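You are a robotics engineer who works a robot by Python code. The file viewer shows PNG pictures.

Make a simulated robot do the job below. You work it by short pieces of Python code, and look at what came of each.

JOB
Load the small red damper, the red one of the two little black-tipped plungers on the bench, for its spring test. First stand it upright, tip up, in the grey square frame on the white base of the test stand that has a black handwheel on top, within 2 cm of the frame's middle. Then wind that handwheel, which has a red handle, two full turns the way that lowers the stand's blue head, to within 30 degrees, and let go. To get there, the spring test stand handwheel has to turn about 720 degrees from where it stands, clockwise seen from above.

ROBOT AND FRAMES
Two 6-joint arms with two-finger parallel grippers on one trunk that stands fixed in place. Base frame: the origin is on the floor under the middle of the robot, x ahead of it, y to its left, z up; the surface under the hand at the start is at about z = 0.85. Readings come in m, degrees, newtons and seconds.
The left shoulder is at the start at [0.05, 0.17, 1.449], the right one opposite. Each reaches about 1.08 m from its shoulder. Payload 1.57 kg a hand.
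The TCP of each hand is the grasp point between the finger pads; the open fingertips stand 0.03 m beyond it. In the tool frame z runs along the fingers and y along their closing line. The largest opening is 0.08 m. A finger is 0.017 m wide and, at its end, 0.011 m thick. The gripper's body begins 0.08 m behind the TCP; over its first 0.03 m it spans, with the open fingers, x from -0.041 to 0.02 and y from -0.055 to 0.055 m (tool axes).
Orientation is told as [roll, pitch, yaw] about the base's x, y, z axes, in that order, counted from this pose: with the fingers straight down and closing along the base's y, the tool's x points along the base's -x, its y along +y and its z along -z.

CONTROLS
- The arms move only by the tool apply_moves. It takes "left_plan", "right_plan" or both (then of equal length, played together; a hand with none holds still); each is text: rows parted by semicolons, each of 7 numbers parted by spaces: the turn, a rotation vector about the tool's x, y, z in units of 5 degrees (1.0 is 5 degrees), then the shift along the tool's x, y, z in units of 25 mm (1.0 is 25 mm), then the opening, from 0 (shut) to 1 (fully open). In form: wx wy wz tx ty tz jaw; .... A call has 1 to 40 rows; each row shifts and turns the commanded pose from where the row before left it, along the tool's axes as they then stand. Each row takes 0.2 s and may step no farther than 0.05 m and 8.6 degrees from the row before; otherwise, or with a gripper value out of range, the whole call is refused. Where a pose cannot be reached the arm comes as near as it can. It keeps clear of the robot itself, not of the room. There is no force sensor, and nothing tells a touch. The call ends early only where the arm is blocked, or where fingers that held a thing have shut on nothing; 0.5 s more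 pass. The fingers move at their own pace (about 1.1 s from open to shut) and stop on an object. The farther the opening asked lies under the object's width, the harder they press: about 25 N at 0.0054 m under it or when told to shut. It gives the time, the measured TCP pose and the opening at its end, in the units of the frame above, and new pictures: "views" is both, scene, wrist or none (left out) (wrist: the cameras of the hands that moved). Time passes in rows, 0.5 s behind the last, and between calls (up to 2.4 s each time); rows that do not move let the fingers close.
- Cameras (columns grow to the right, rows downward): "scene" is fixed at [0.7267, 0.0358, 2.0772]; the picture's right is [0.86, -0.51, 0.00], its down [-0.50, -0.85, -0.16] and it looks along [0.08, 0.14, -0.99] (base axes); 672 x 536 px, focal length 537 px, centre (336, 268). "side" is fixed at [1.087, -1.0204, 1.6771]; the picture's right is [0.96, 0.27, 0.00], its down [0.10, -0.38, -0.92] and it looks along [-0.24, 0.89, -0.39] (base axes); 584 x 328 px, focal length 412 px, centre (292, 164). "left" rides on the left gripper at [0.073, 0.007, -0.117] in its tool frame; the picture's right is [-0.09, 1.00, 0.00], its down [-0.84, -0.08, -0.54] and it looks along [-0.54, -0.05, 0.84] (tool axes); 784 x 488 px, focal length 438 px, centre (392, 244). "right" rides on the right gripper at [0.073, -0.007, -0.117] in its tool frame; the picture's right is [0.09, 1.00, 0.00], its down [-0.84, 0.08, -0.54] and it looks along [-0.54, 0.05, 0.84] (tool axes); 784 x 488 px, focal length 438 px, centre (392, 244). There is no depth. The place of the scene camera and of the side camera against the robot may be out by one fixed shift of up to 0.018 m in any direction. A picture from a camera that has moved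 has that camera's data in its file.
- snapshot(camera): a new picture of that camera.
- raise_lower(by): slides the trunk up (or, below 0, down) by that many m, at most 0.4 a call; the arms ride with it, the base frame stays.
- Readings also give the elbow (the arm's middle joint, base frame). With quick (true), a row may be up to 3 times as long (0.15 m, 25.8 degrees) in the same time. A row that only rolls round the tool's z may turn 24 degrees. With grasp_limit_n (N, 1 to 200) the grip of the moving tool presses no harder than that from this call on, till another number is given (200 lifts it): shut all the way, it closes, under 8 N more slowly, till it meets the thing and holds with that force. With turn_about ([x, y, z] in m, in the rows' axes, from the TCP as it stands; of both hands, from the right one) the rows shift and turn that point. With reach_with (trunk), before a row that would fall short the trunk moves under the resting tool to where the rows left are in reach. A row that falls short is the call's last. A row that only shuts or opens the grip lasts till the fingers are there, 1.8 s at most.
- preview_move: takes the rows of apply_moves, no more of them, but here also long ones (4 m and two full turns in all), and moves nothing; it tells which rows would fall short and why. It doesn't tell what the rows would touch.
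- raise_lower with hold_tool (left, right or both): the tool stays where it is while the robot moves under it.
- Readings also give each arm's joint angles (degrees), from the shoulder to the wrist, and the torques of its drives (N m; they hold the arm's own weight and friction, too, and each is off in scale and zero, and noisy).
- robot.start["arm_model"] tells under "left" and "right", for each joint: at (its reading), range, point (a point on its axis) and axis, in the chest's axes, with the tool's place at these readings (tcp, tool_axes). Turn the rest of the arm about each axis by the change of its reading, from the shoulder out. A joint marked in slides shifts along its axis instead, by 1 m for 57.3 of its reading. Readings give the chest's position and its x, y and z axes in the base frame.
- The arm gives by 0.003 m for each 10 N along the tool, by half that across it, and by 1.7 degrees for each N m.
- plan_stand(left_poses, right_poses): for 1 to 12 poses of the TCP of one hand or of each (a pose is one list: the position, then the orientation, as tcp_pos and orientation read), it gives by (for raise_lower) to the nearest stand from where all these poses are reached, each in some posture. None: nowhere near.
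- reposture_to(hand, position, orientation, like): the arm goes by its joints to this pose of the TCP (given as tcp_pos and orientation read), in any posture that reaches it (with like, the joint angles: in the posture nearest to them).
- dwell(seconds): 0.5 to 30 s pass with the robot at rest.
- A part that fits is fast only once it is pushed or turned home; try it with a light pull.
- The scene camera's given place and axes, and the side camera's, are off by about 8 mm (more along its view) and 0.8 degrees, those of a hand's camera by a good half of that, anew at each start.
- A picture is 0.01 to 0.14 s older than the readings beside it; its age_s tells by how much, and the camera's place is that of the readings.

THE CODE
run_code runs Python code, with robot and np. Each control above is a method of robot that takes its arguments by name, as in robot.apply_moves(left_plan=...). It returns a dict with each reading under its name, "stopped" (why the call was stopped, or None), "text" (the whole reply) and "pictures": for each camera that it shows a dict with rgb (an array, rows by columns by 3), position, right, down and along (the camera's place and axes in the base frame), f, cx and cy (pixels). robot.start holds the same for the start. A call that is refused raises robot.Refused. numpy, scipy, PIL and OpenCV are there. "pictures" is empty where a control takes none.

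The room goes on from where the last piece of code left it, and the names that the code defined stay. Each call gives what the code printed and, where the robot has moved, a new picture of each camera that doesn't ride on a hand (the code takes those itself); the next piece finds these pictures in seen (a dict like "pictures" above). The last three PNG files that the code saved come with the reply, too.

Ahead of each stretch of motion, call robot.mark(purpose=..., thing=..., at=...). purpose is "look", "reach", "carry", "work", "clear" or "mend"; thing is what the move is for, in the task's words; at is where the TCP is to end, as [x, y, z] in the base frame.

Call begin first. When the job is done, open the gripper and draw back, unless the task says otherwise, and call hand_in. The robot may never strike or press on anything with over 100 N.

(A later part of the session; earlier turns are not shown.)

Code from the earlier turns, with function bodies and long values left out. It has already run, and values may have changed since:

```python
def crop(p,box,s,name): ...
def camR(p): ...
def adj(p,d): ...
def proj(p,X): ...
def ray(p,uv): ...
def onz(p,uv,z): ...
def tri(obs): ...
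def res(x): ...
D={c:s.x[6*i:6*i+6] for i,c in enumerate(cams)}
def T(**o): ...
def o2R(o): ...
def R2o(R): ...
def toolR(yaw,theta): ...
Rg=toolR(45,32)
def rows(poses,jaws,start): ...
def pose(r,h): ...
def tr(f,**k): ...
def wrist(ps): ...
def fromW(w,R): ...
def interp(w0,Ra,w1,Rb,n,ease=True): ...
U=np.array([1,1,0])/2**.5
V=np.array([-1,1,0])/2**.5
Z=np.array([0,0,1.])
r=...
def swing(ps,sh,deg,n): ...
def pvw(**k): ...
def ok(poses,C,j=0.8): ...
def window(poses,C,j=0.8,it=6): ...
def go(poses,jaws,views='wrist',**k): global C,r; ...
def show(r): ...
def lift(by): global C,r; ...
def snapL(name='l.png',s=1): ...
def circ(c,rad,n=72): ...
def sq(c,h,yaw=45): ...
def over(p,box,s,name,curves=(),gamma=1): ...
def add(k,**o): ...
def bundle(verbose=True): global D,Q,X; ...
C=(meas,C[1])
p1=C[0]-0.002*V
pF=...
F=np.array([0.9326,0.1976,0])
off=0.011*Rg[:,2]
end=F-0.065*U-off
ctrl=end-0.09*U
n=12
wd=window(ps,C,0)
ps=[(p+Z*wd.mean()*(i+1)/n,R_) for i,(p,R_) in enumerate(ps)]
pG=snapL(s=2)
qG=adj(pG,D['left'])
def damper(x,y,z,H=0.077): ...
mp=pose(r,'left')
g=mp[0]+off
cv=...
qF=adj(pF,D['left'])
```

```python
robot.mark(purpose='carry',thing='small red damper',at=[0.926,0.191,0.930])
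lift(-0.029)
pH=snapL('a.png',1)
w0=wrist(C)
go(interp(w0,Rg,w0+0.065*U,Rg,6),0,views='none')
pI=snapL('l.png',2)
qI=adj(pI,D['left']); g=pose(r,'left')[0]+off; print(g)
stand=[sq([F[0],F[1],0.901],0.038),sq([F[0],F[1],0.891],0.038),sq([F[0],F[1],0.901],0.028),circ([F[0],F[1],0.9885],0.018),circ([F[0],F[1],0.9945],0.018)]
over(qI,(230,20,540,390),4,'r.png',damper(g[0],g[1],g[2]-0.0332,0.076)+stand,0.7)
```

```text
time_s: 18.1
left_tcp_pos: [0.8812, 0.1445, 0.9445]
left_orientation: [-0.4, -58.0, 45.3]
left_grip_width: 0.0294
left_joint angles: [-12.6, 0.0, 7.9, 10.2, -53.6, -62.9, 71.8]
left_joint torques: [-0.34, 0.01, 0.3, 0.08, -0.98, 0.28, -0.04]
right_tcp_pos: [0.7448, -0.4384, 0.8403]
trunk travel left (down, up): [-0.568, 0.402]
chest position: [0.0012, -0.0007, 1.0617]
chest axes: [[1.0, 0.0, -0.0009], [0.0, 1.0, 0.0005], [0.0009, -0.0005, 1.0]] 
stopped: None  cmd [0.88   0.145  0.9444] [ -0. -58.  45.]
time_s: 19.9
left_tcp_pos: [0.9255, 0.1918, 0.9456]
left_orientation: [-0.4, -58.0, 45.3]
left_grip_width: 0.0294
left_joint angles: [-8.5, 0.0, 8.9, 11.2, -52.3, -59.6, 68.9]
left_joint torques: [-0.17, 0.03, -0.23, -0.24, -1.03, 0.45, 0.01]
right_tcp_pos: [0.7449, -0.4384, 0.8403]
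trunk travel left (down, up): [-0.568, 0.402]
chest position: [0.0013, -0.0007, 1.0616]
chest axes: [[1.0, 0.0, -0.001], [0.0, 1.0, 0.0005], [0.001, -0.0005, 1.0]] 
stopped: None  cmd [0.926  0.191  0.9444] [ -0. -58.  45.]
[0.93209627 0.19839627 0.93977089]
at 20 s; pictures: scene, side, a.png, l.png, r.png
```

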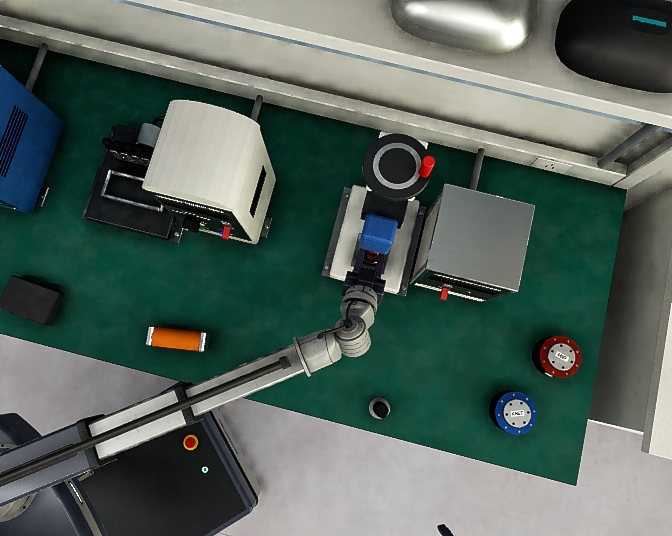

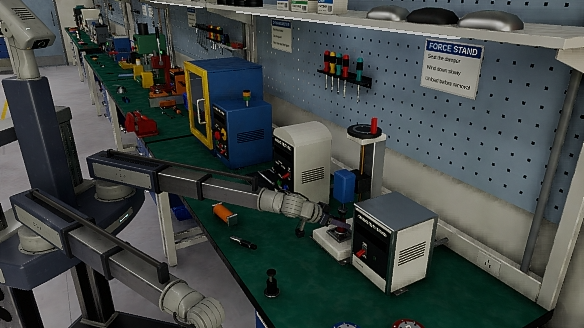

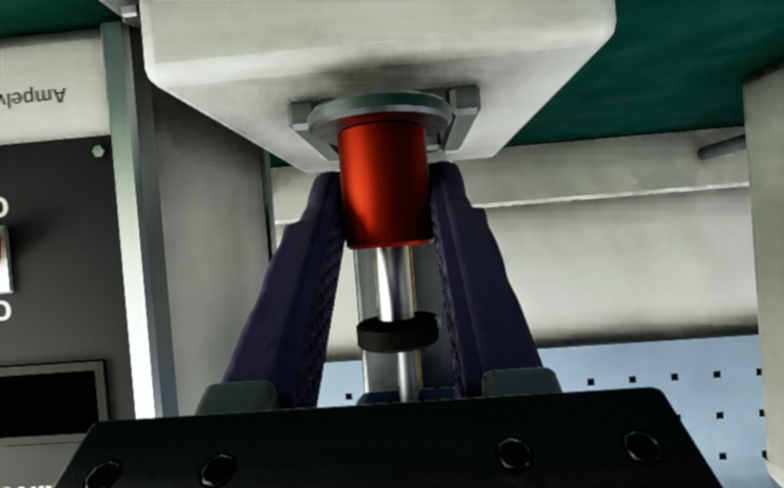

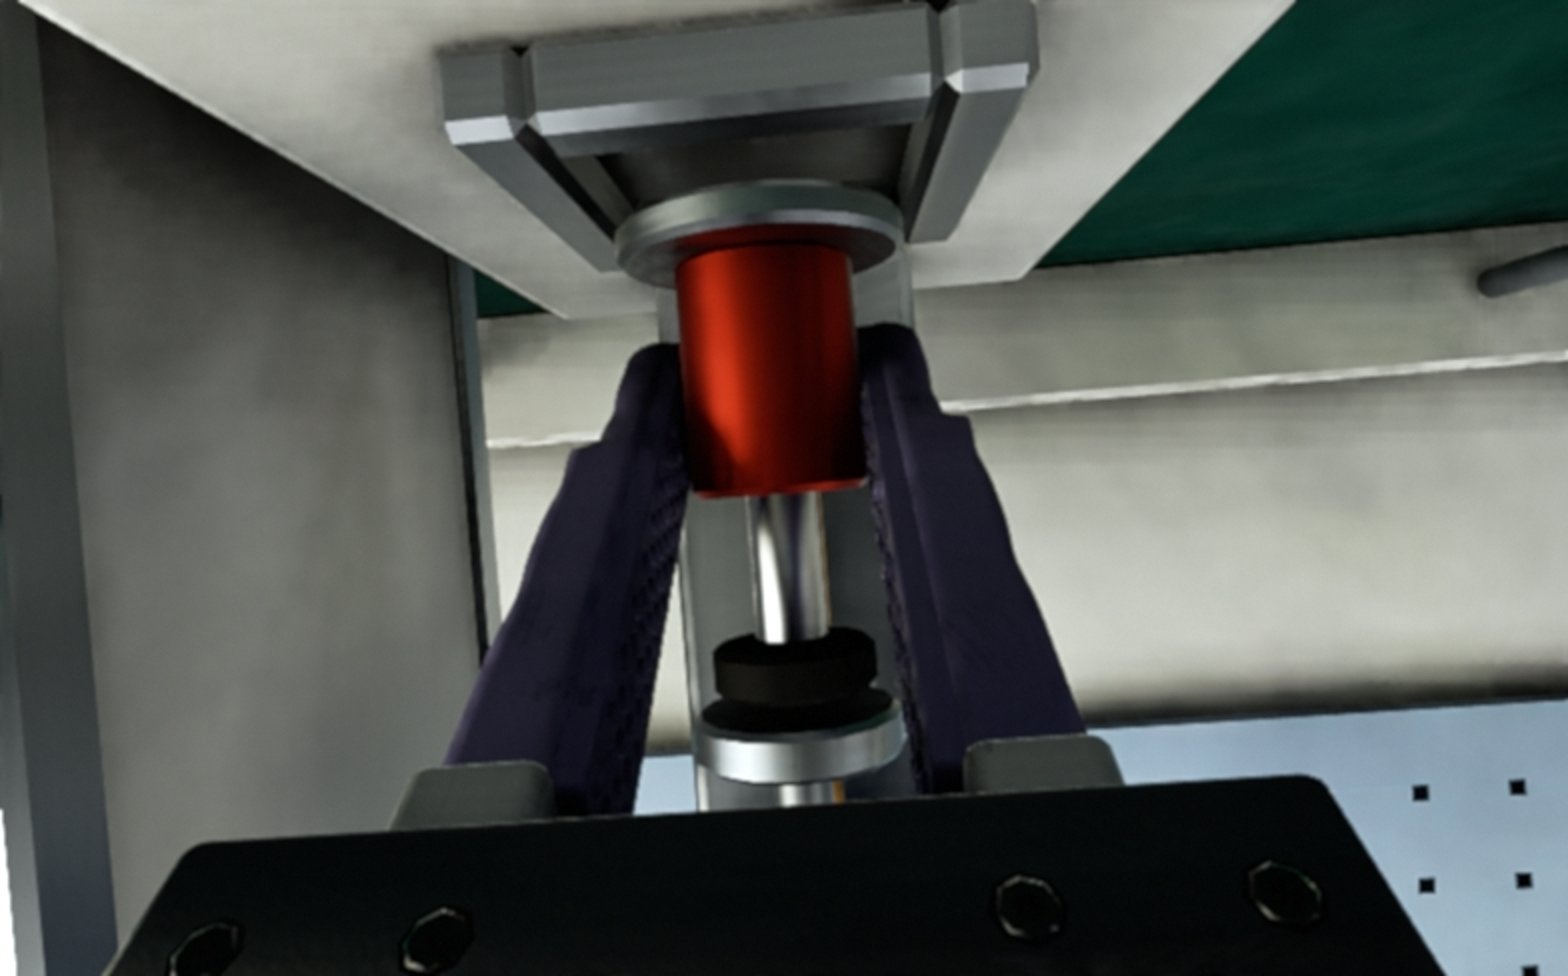

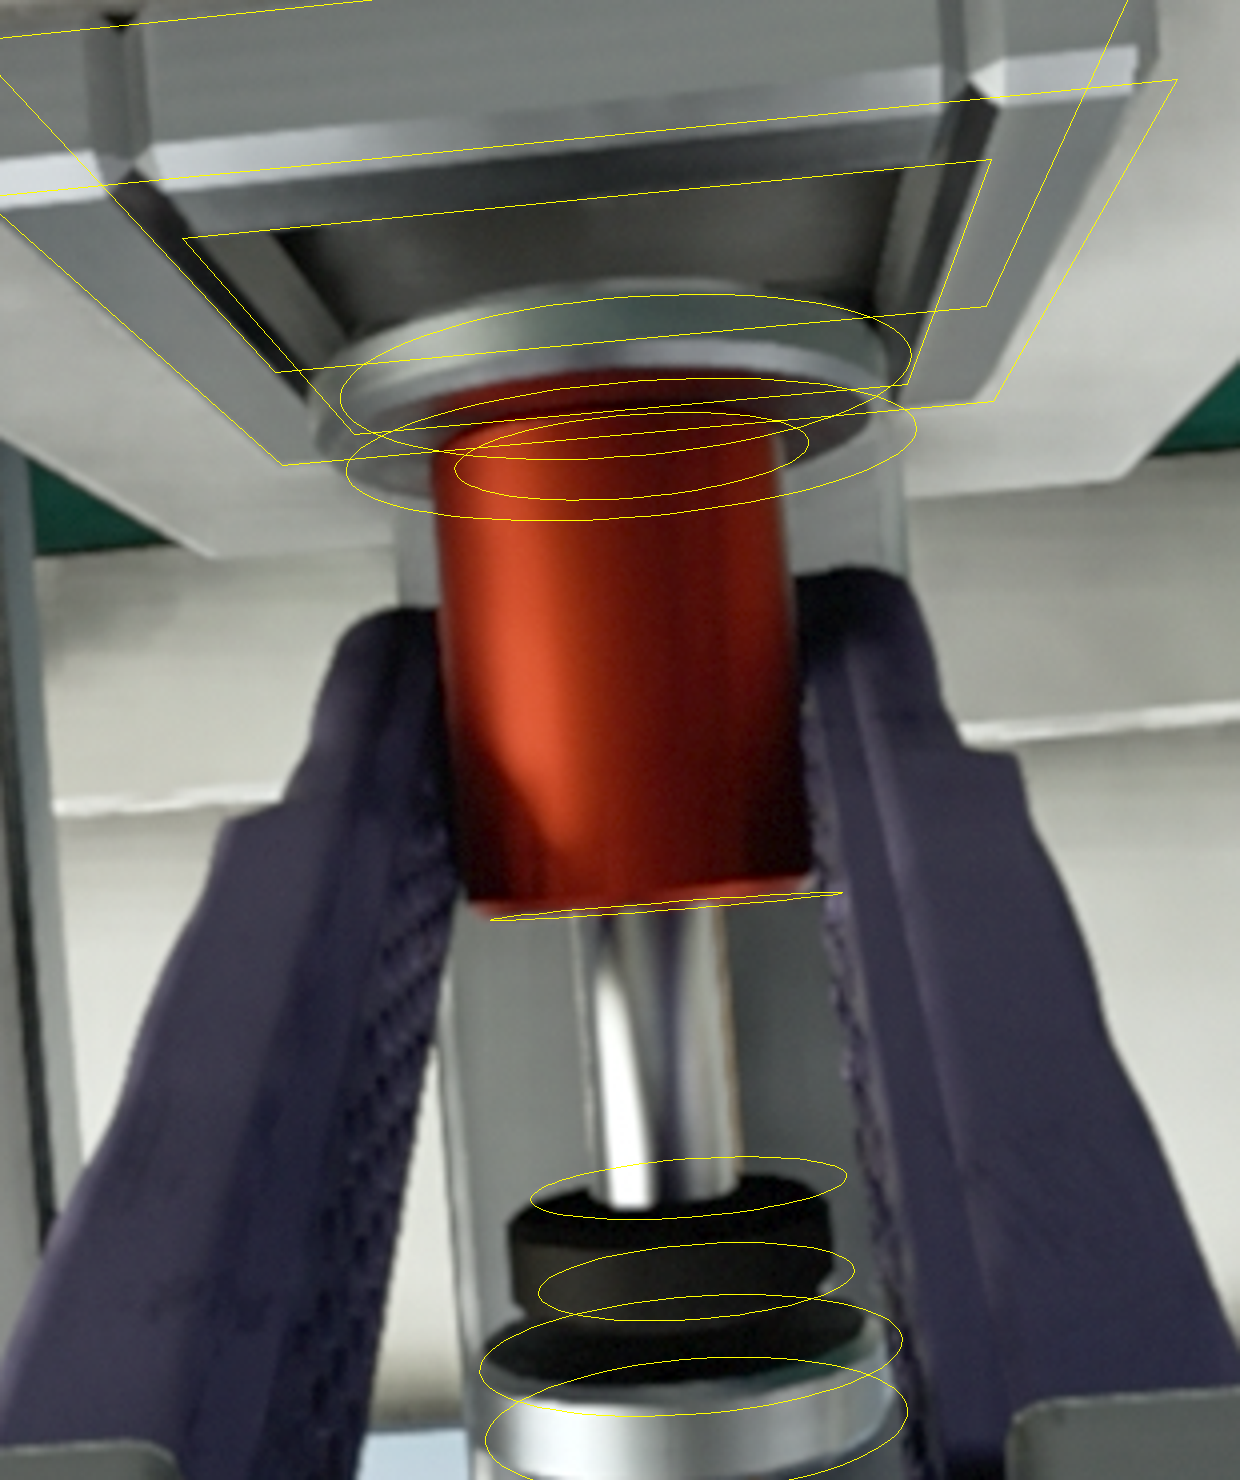

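```python
robot.mark(purpose='carry',thing='small red damper',at=[0.926,0.191,0.930])
lift(-0.015)
pJ=snapL('l.png',2)
qJ=adj(pJ,D['left']); g=pose(r,'left')[0]+off; print(g)
over(qJ,(200,20,540,420),3,'r.png',damper(g[0],g[1],g[2]-0.0332,0.076)+stand,0.7)
crop(robot.snapshot(camera='side')['pictures']['side'],(290,180,380,270),10,'a.png')
```

```text
time_s: 20.8
left_tcp_pos: [0.9266, 0.1902, 0.9301]
left_orientation: [-0.4, -58.0, 45.3]
left_grip_width: 0.0294
left_joint angles: [-8.5, 0.0, 8.9, 11.2, -52.3, -59.6, 68.9]
left_joint torques: [-0.44, 0.03, -0.18, -0.06, -0.91, 0.35, -0.03]
right_tcp_pos: [0.7425, -0.4381, 0.8265]
trunk travel left (down, up): [-0.553, 0.417]
chest position: [0.0015, -0.0007, 1.0475]
chest axes: [[1.0, 0.0, -0.001], [0.0, 1.0, 0.0004], [0.001, -0.0004, 1.0]] 
stopped: None  cmd [0.926  0.191  0.9294] [ -0. -58.  45.]
[0.93319627 0.19679627 0.92427089]
at 21 s; pictures: scene, side, l.png, r.png, a.png
```

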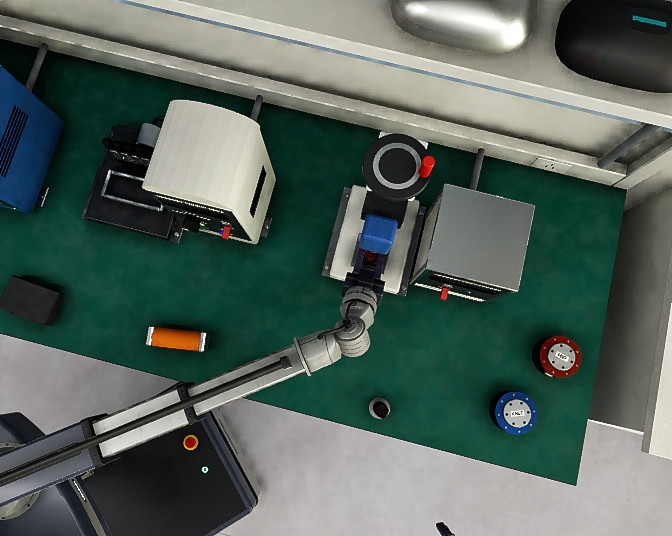

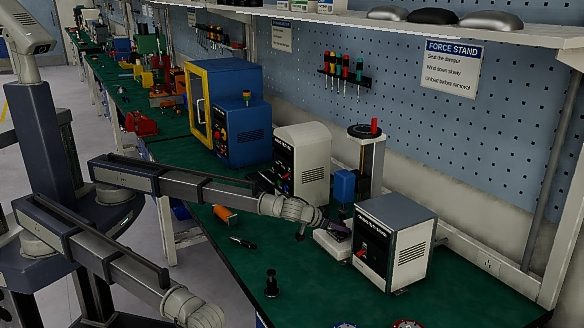

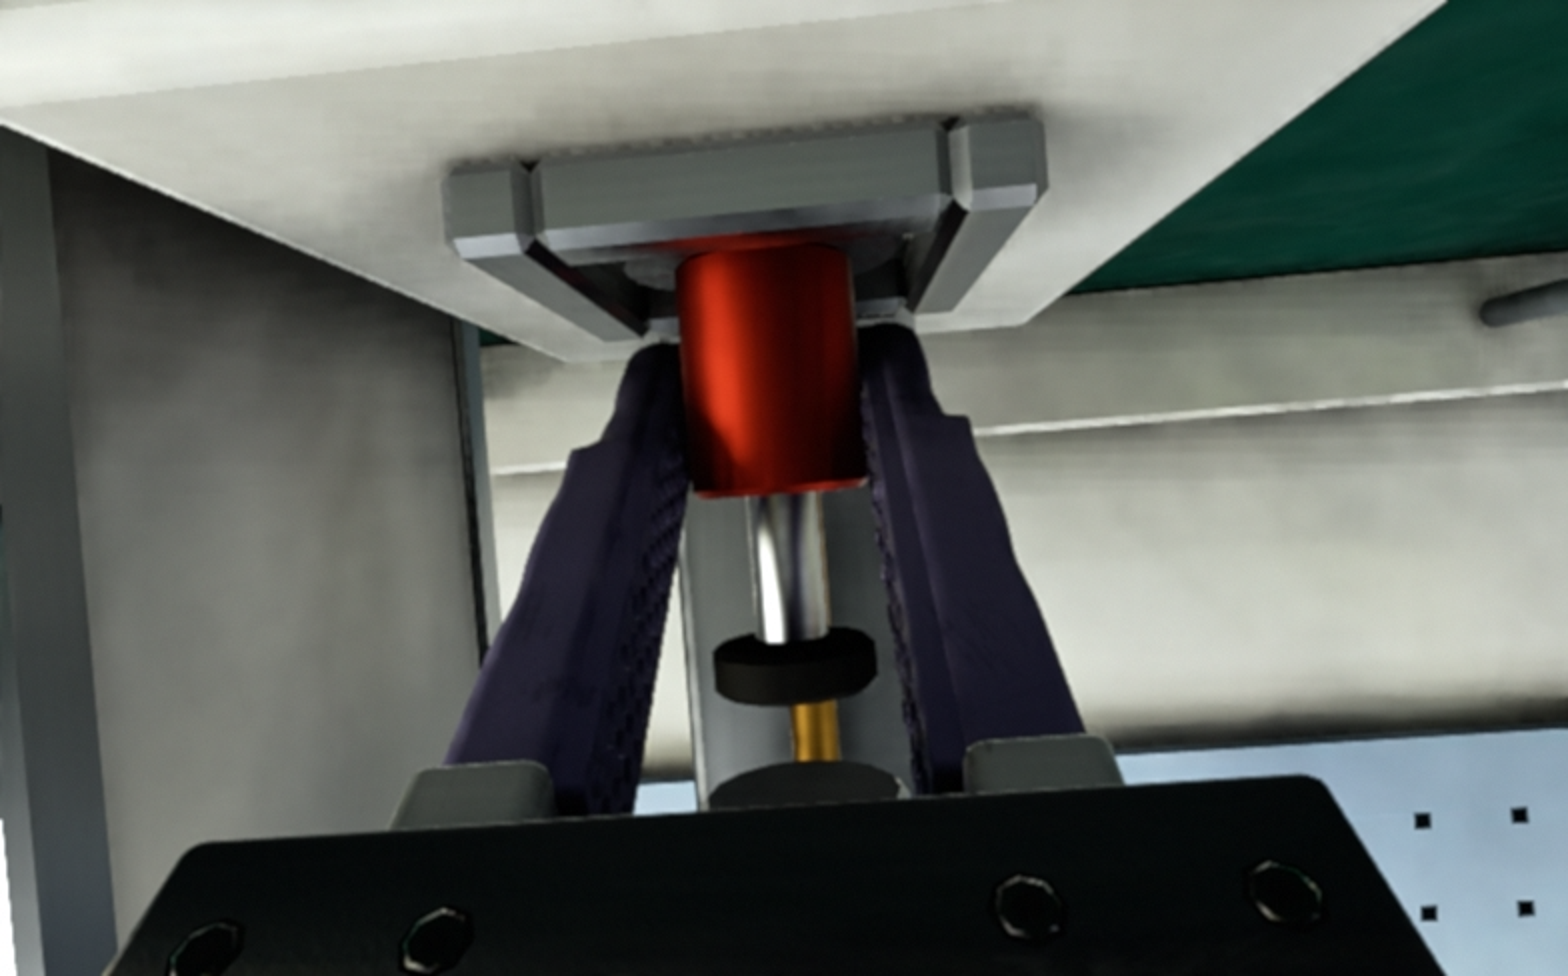

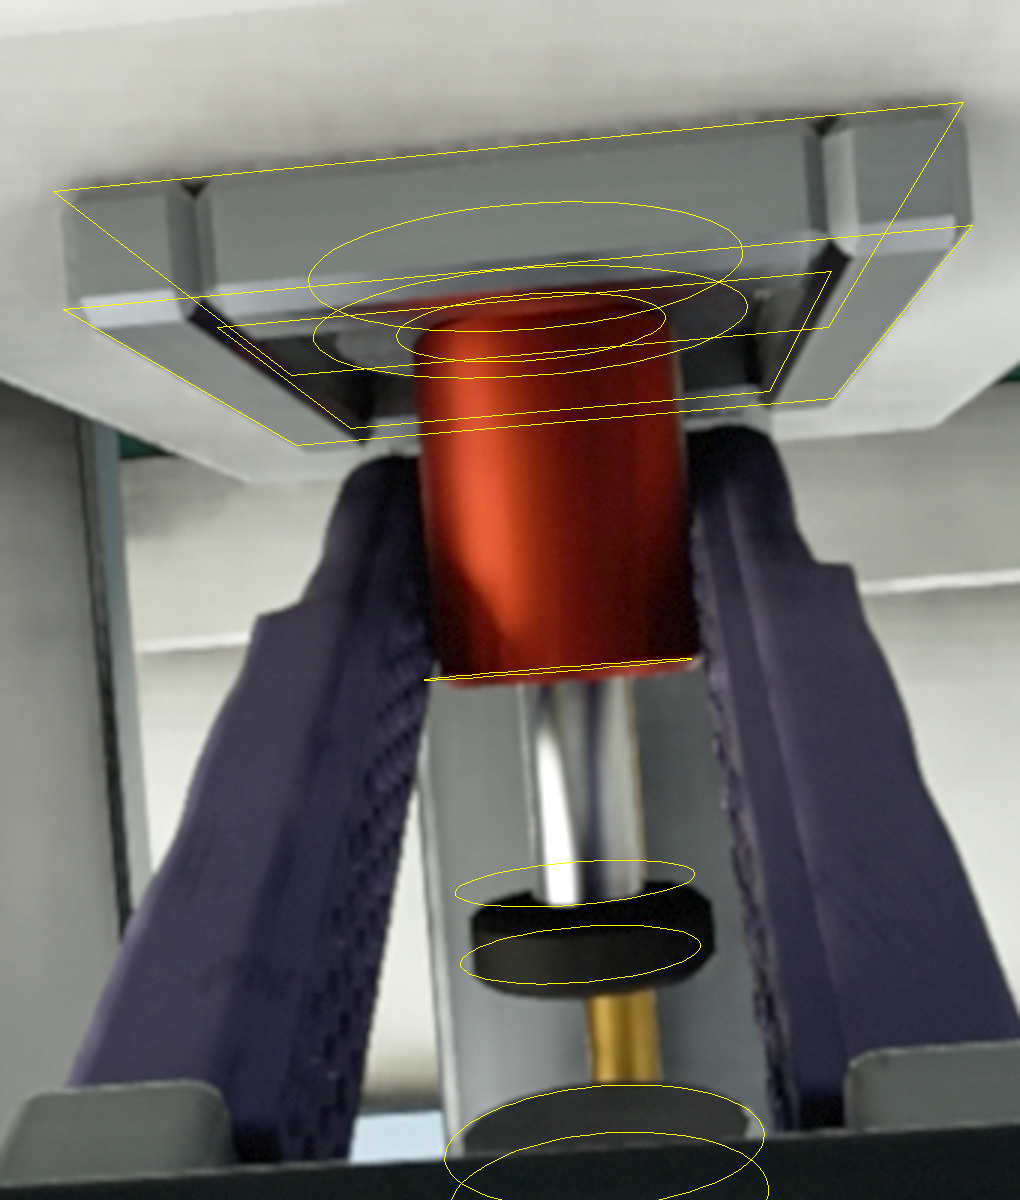

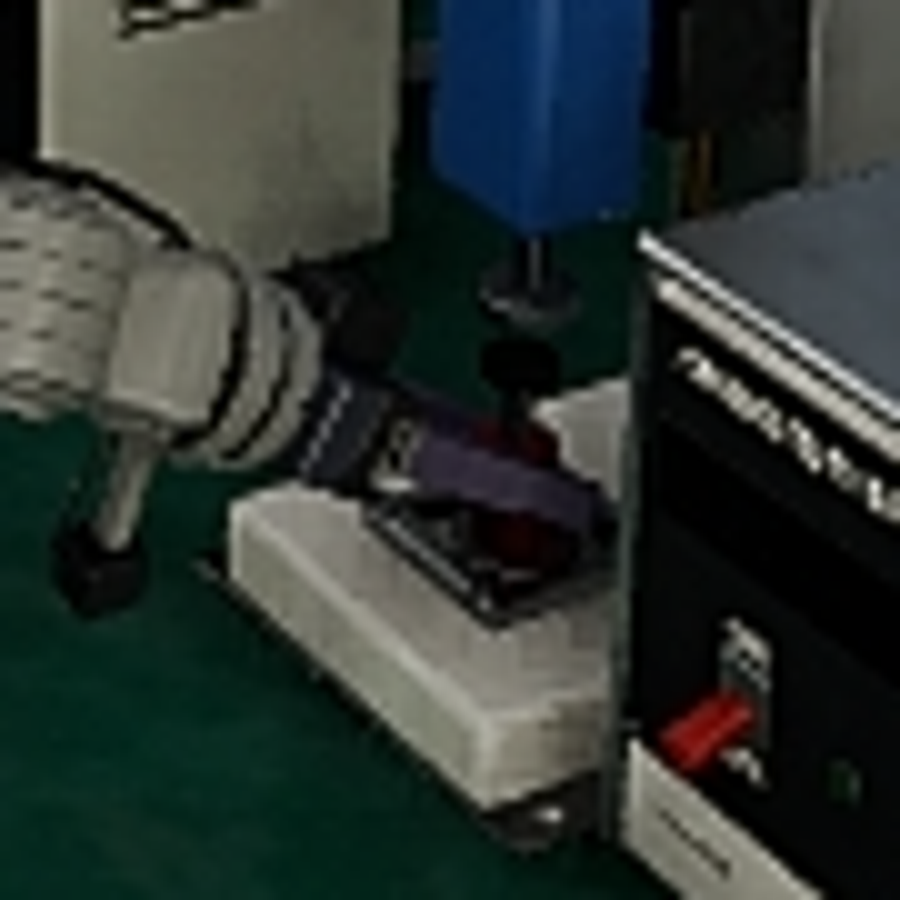

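```python
w0=wrist(C)
ps=[C]+interp(w0,Rg,w0-0.078*U,Rg,5)
robot.mark(purpose='clear',thing='small red damper',at=ps[-1][0].round(4).tolist())
go(ps,0.65,views='none')
pK=snapL('a.png',2)
crop(robot.snapshot(camera='side')['pictures']['side'],(290,180,380,270),10,'r.png')
```

```text
time_s: 23.1
left_tcp_pos: [0.873, 0.135, 0.9305]
left_orientation: [-0.3, -58.1, 45.3]
left_grip_width: 0.0522
left_joint angles: [-13.5, 0.0, 7.7, 10.0, -53.8, -63.6, 72.3]
left_joint torques: [-0.32, 0.03, 0.43, 0.36, -0.69, 0.15, 0.03]
right_tcp_pos: [0.7423, -0.4382, 0.8266]
trunk travel left (down, up): [-0.553, 0.417]
chest position: [0.0012, -0.0008, 1.0475]
chest axes: [[1.0, 0.0001, -0.0007], [-0.0001, 1.0, 0.0006], [0.0007, -0.0006, 1.0]] 
stopped: None  cmd [0.8708 0.1358 0.9294] [ -0. -58.  45.]
at 23 s; pictures: scene, side, a.png, r.png
```

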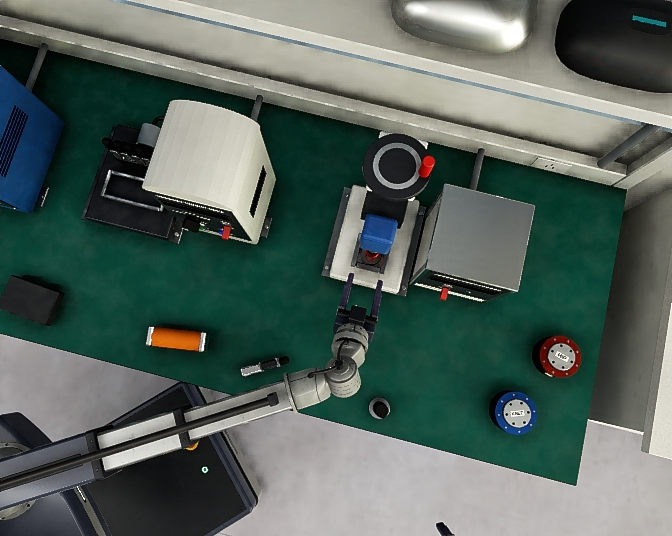

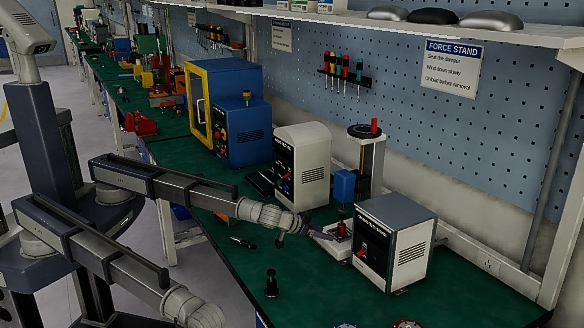

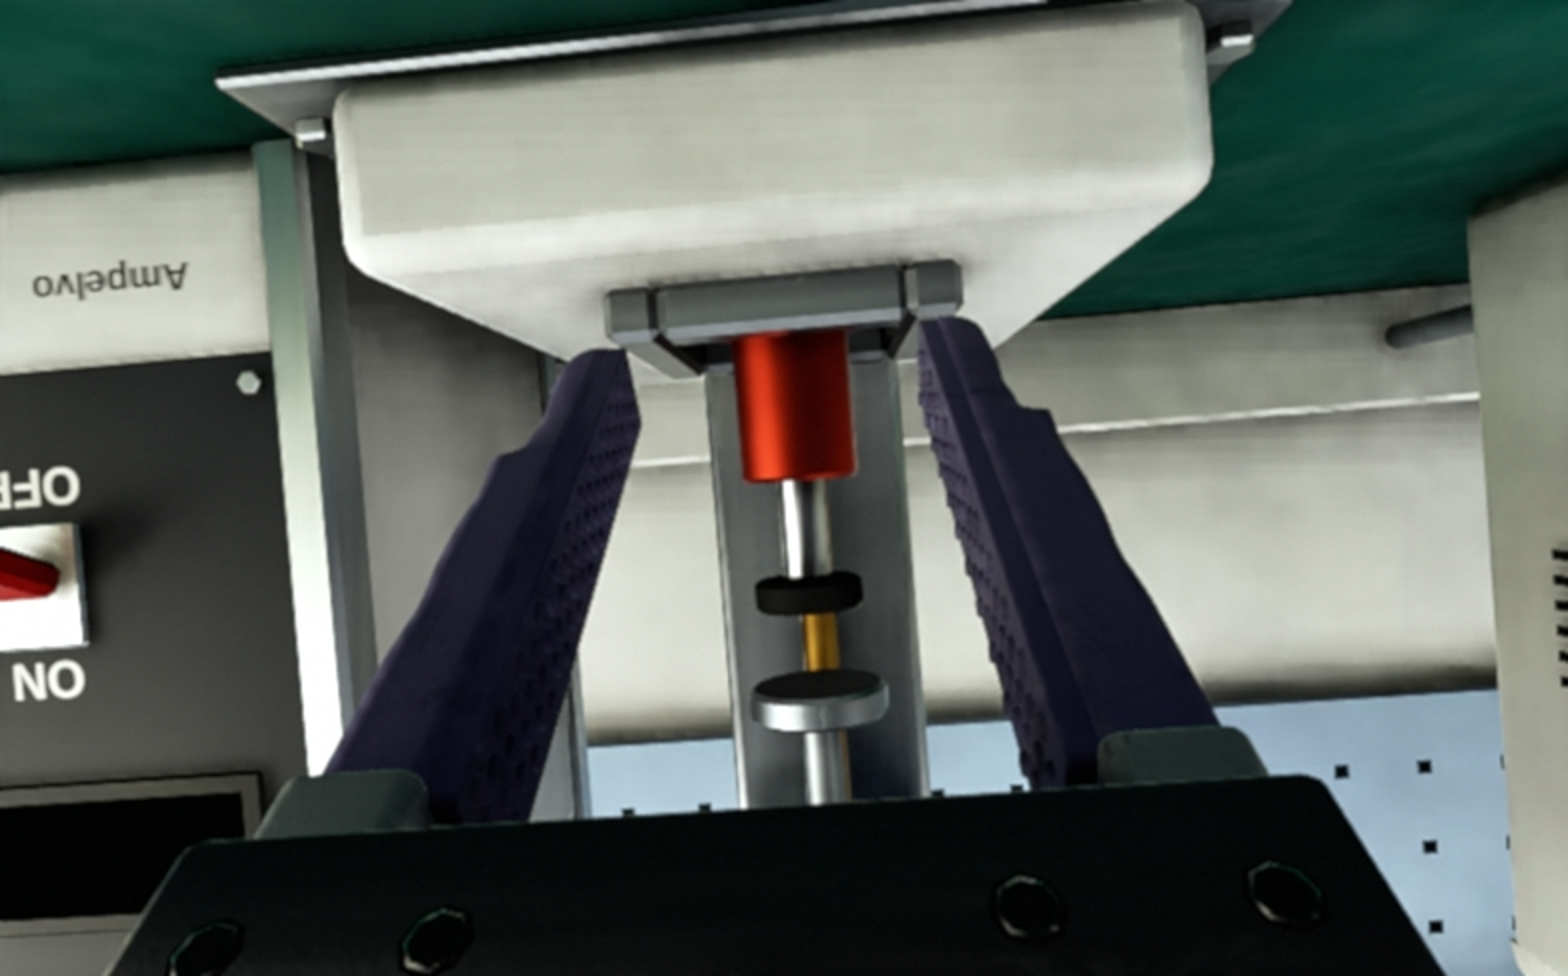

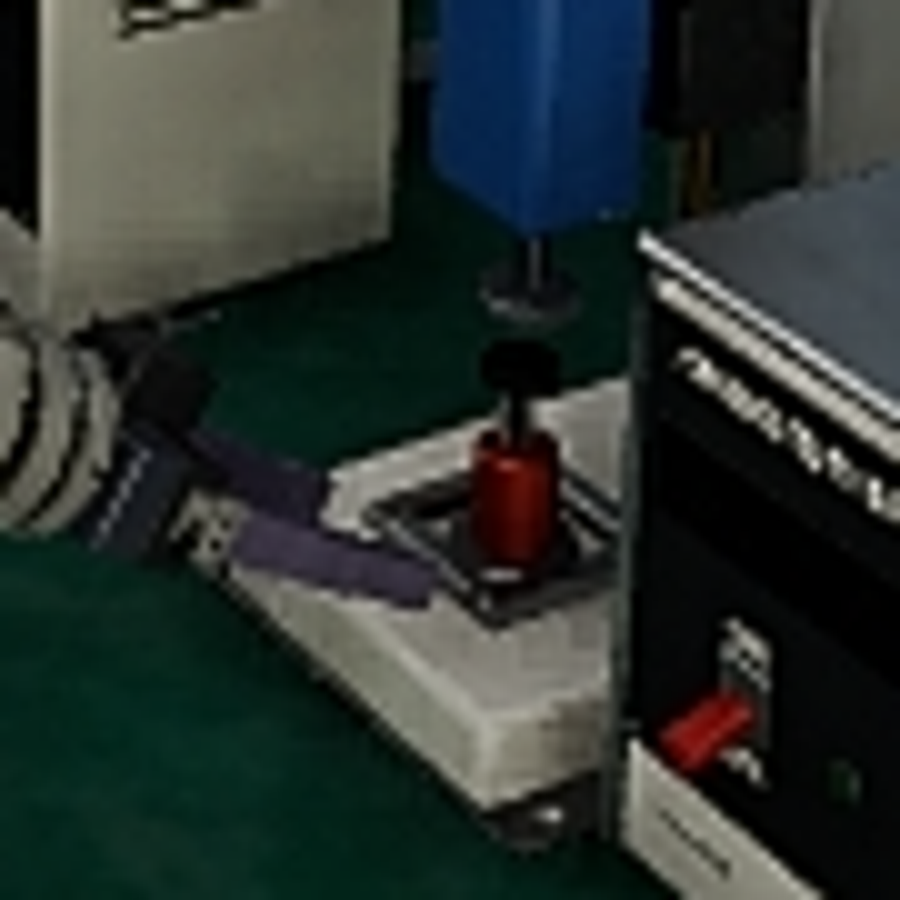

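```python
robot.mark(purpose='reach',thing='red handle of the handwheel',at=[1.010,0.217,1.295])
lift(0.365)
pL=snapL('a.png',2)
qL=adj(pL,D['left'])
Wc=np.array([0.980,0.248,1.265]); Hd=Wc+[0.0306,-0.0307,0]
def wheel(Wc,Hd): return [circ(Wc,0.055),circ(Wc,0.038),circ(Wc,0.029),circ(Hd,0.009),circ(Hd+[0,0,0.049],0.009),np.array([Wc-[0,0,0.2],Wc])]
over(qL,(240,80,520,310),5,'l.png',wheel(Wc,Hd),0.7)
```

```text
time_s: 27.6
left_tcp_pos: [0.8723, 0.1343, 1.2949]
left_orientation: [-0.3, -58.1, 45.3]
left_grip_width: 0.0522
left_joint angles: [-13.5, 0.0, 7.7, 10.0, -53.9, -63.7, 72.3]
left_joint torques: [0.11, 0.02, -0.12, -0.08, -0.79, 0.25, 0.04]
right_tcp_pos: [0.7435, -0.4389, 1.1924]
trunk travel left (down, up): [-0.918, 0.052]
chest position: [0.002, -0.0004, 1.4127]
chest axes: [[1.0, 0.0, -0.0008], [0.0, 1.0, 0.0006], [0.0008, -0.0006, 1.0]] 
stopped: None  cmd [0.8708 0.1358 1.2944] [ -0. -58.  45.]
at 28 s; pictures: scene, side, a.png, l.png
```

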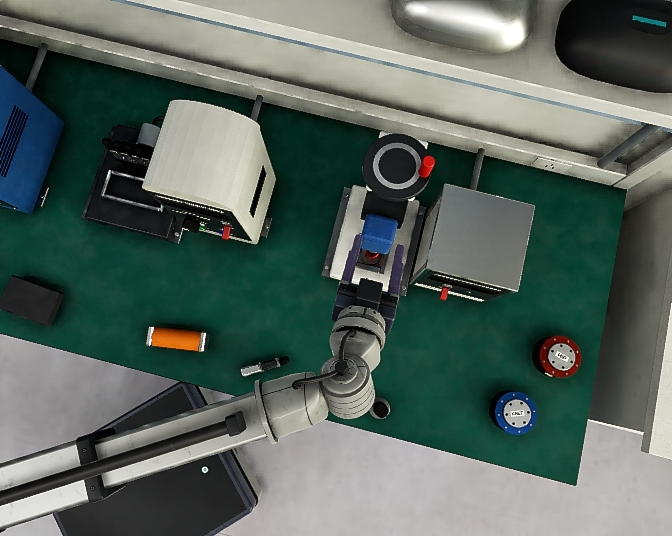

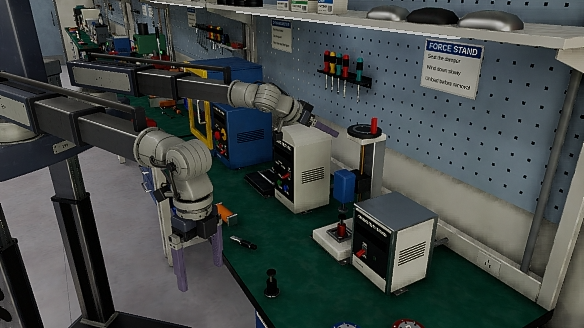

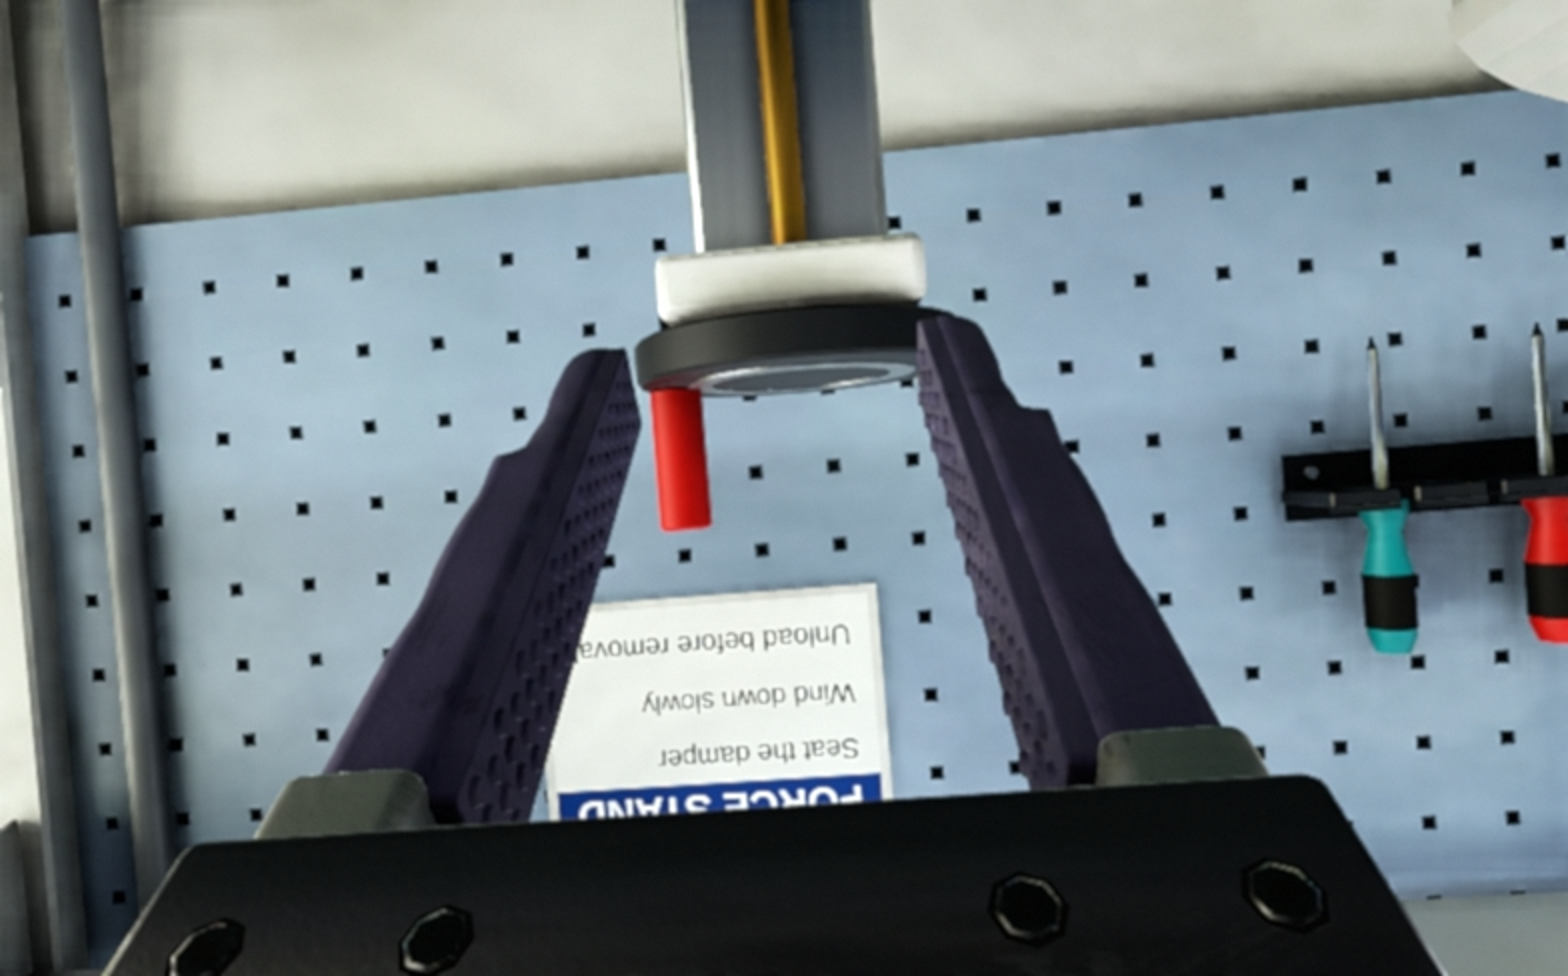

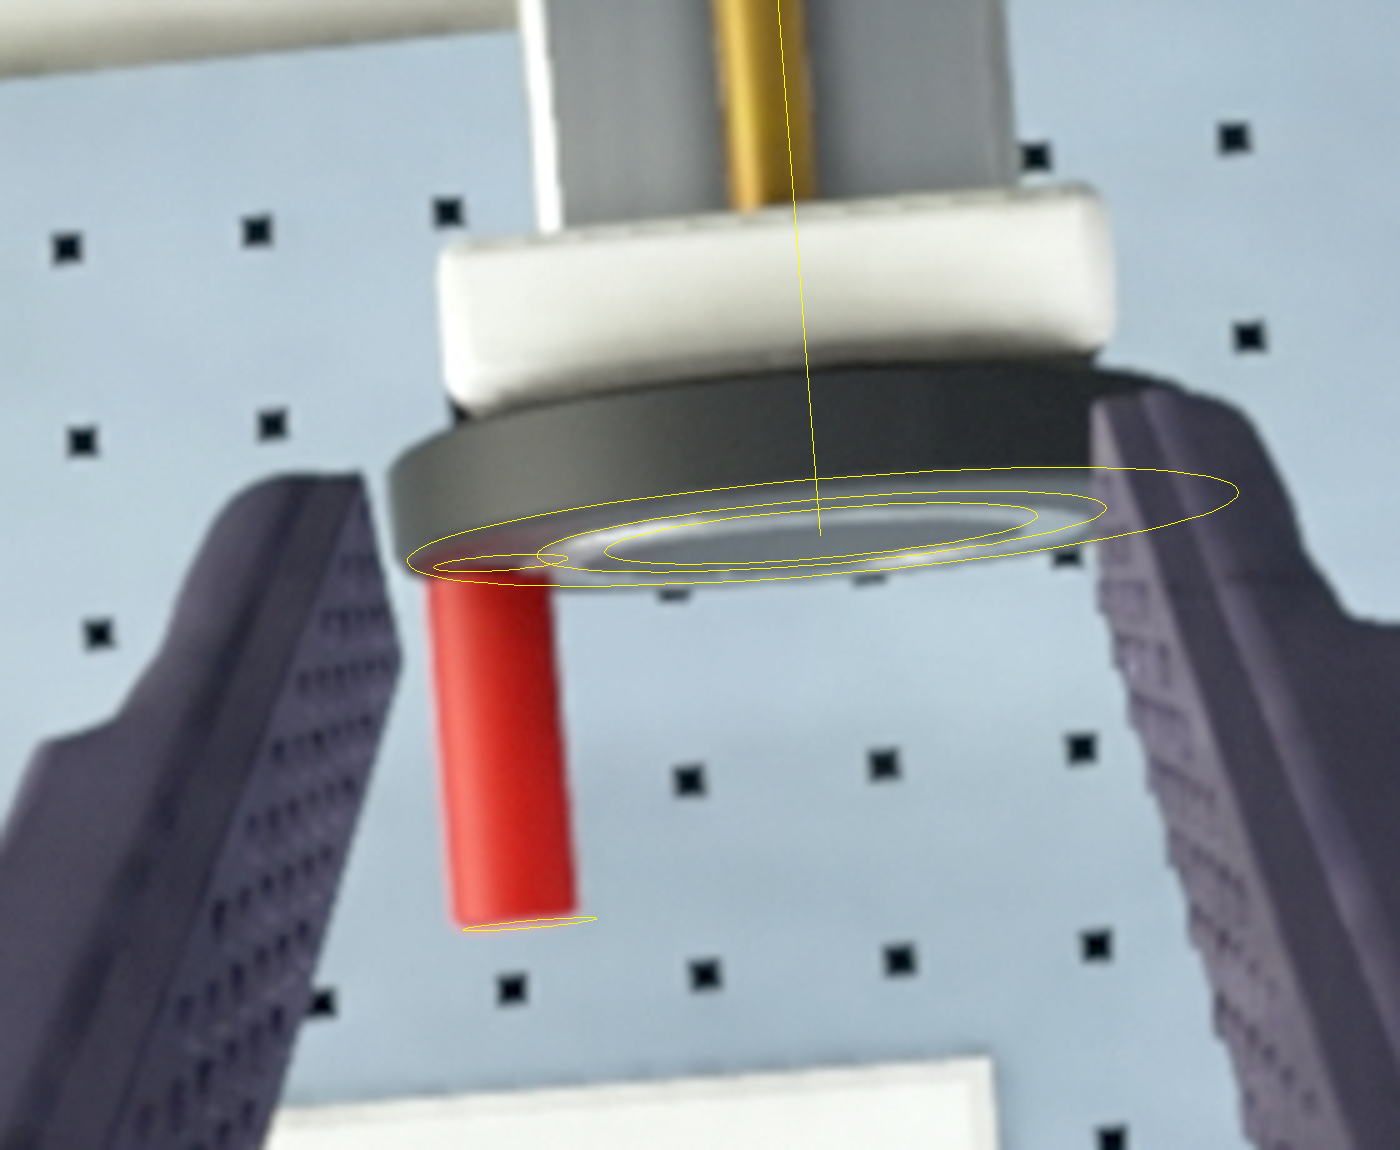

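```python
C=(C[0]+[0.0009,-0.0006,0.0006],C[1])
Wc=np.array([0.9818,0.2470,C[0][2]]); RAD=0.0434
def cpt(a): return Wc+RAD*np.array([np.cos(np.radians(a)),np.sin(np.radians(a)),0])-0.002*U
end=cpt(-45); ctrl=end-0.08*U; n=7; ps=[]
for i in range(1,n+1):
    s=i/n; s=0.25*s+0.75*(3*s*s-2*s**3)
    ps.append(((1-s)**2*C[0]+2*s*(1-s)*ctrl+s*s*end,Rg))
cp=[(cpt(-45-15*i),Rg) for i in range(1,25)]
print(ok(ps+cp,C),[(window(ps+cp[:k],C)*1000).round(1) for k in (0,6,12,18,21)])
assert ok(ps+cp,C)
robot.mark(purpose='reach',thing='red handle of the handwheel',at=end.round(4).tolist())
go(ps,0.5,views='none')
pM=snapL('a.png',2)
qM=adj(pM,D['left'])
W0=np.array([Wc[0],Wc[1],1.2655])
over(qM,(300,60,720,330),4,'l.png',wheel(W0,W0-RAD*V),0.7)
crop(robot.snapshot(camera='scene')['pictures']['scene'],(350,120,470,240),8,'r.png')
```

```text
True [array([-3.3,  3.7]), array([-4.1,  3.1]), array([-3.9,  3.1]), array([-4.8,  2.3]), array([-4.1,  3.1])]
time_s: 30.1
left_tcp_pos: [1.0126, 0.2147, 1.2951]
left_orientation: [-0.1, -58.1, 45.2]
left_grip_width: 0.0399
left_joint angles: [-6.0, 0.0, 11.3, 13.5, -51.3, -57.7, 67.0]
left_joint torques: [-0.3, 0.0, -0.07, -0.07, -0.74, 0.37, 0.02]
right_tcp_pos: [0.7437, -0.4387, 1.1921]
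trunk travel left (down, up): [-0.918, 0.052]
chest position: [0.0022, -0.0003, 1.4125]
chest axes: [[1.0, 0.0, -0.001], [0.0, 1.0, 0.0005], [0.001, -0.0005, 1.0]] 
stopped: None  cmd [1.0111 0.2149 1.295 ] [ -0. -58.  45.]
at 30 s; pictures: scene, side, a.png, l.png, r.png
```

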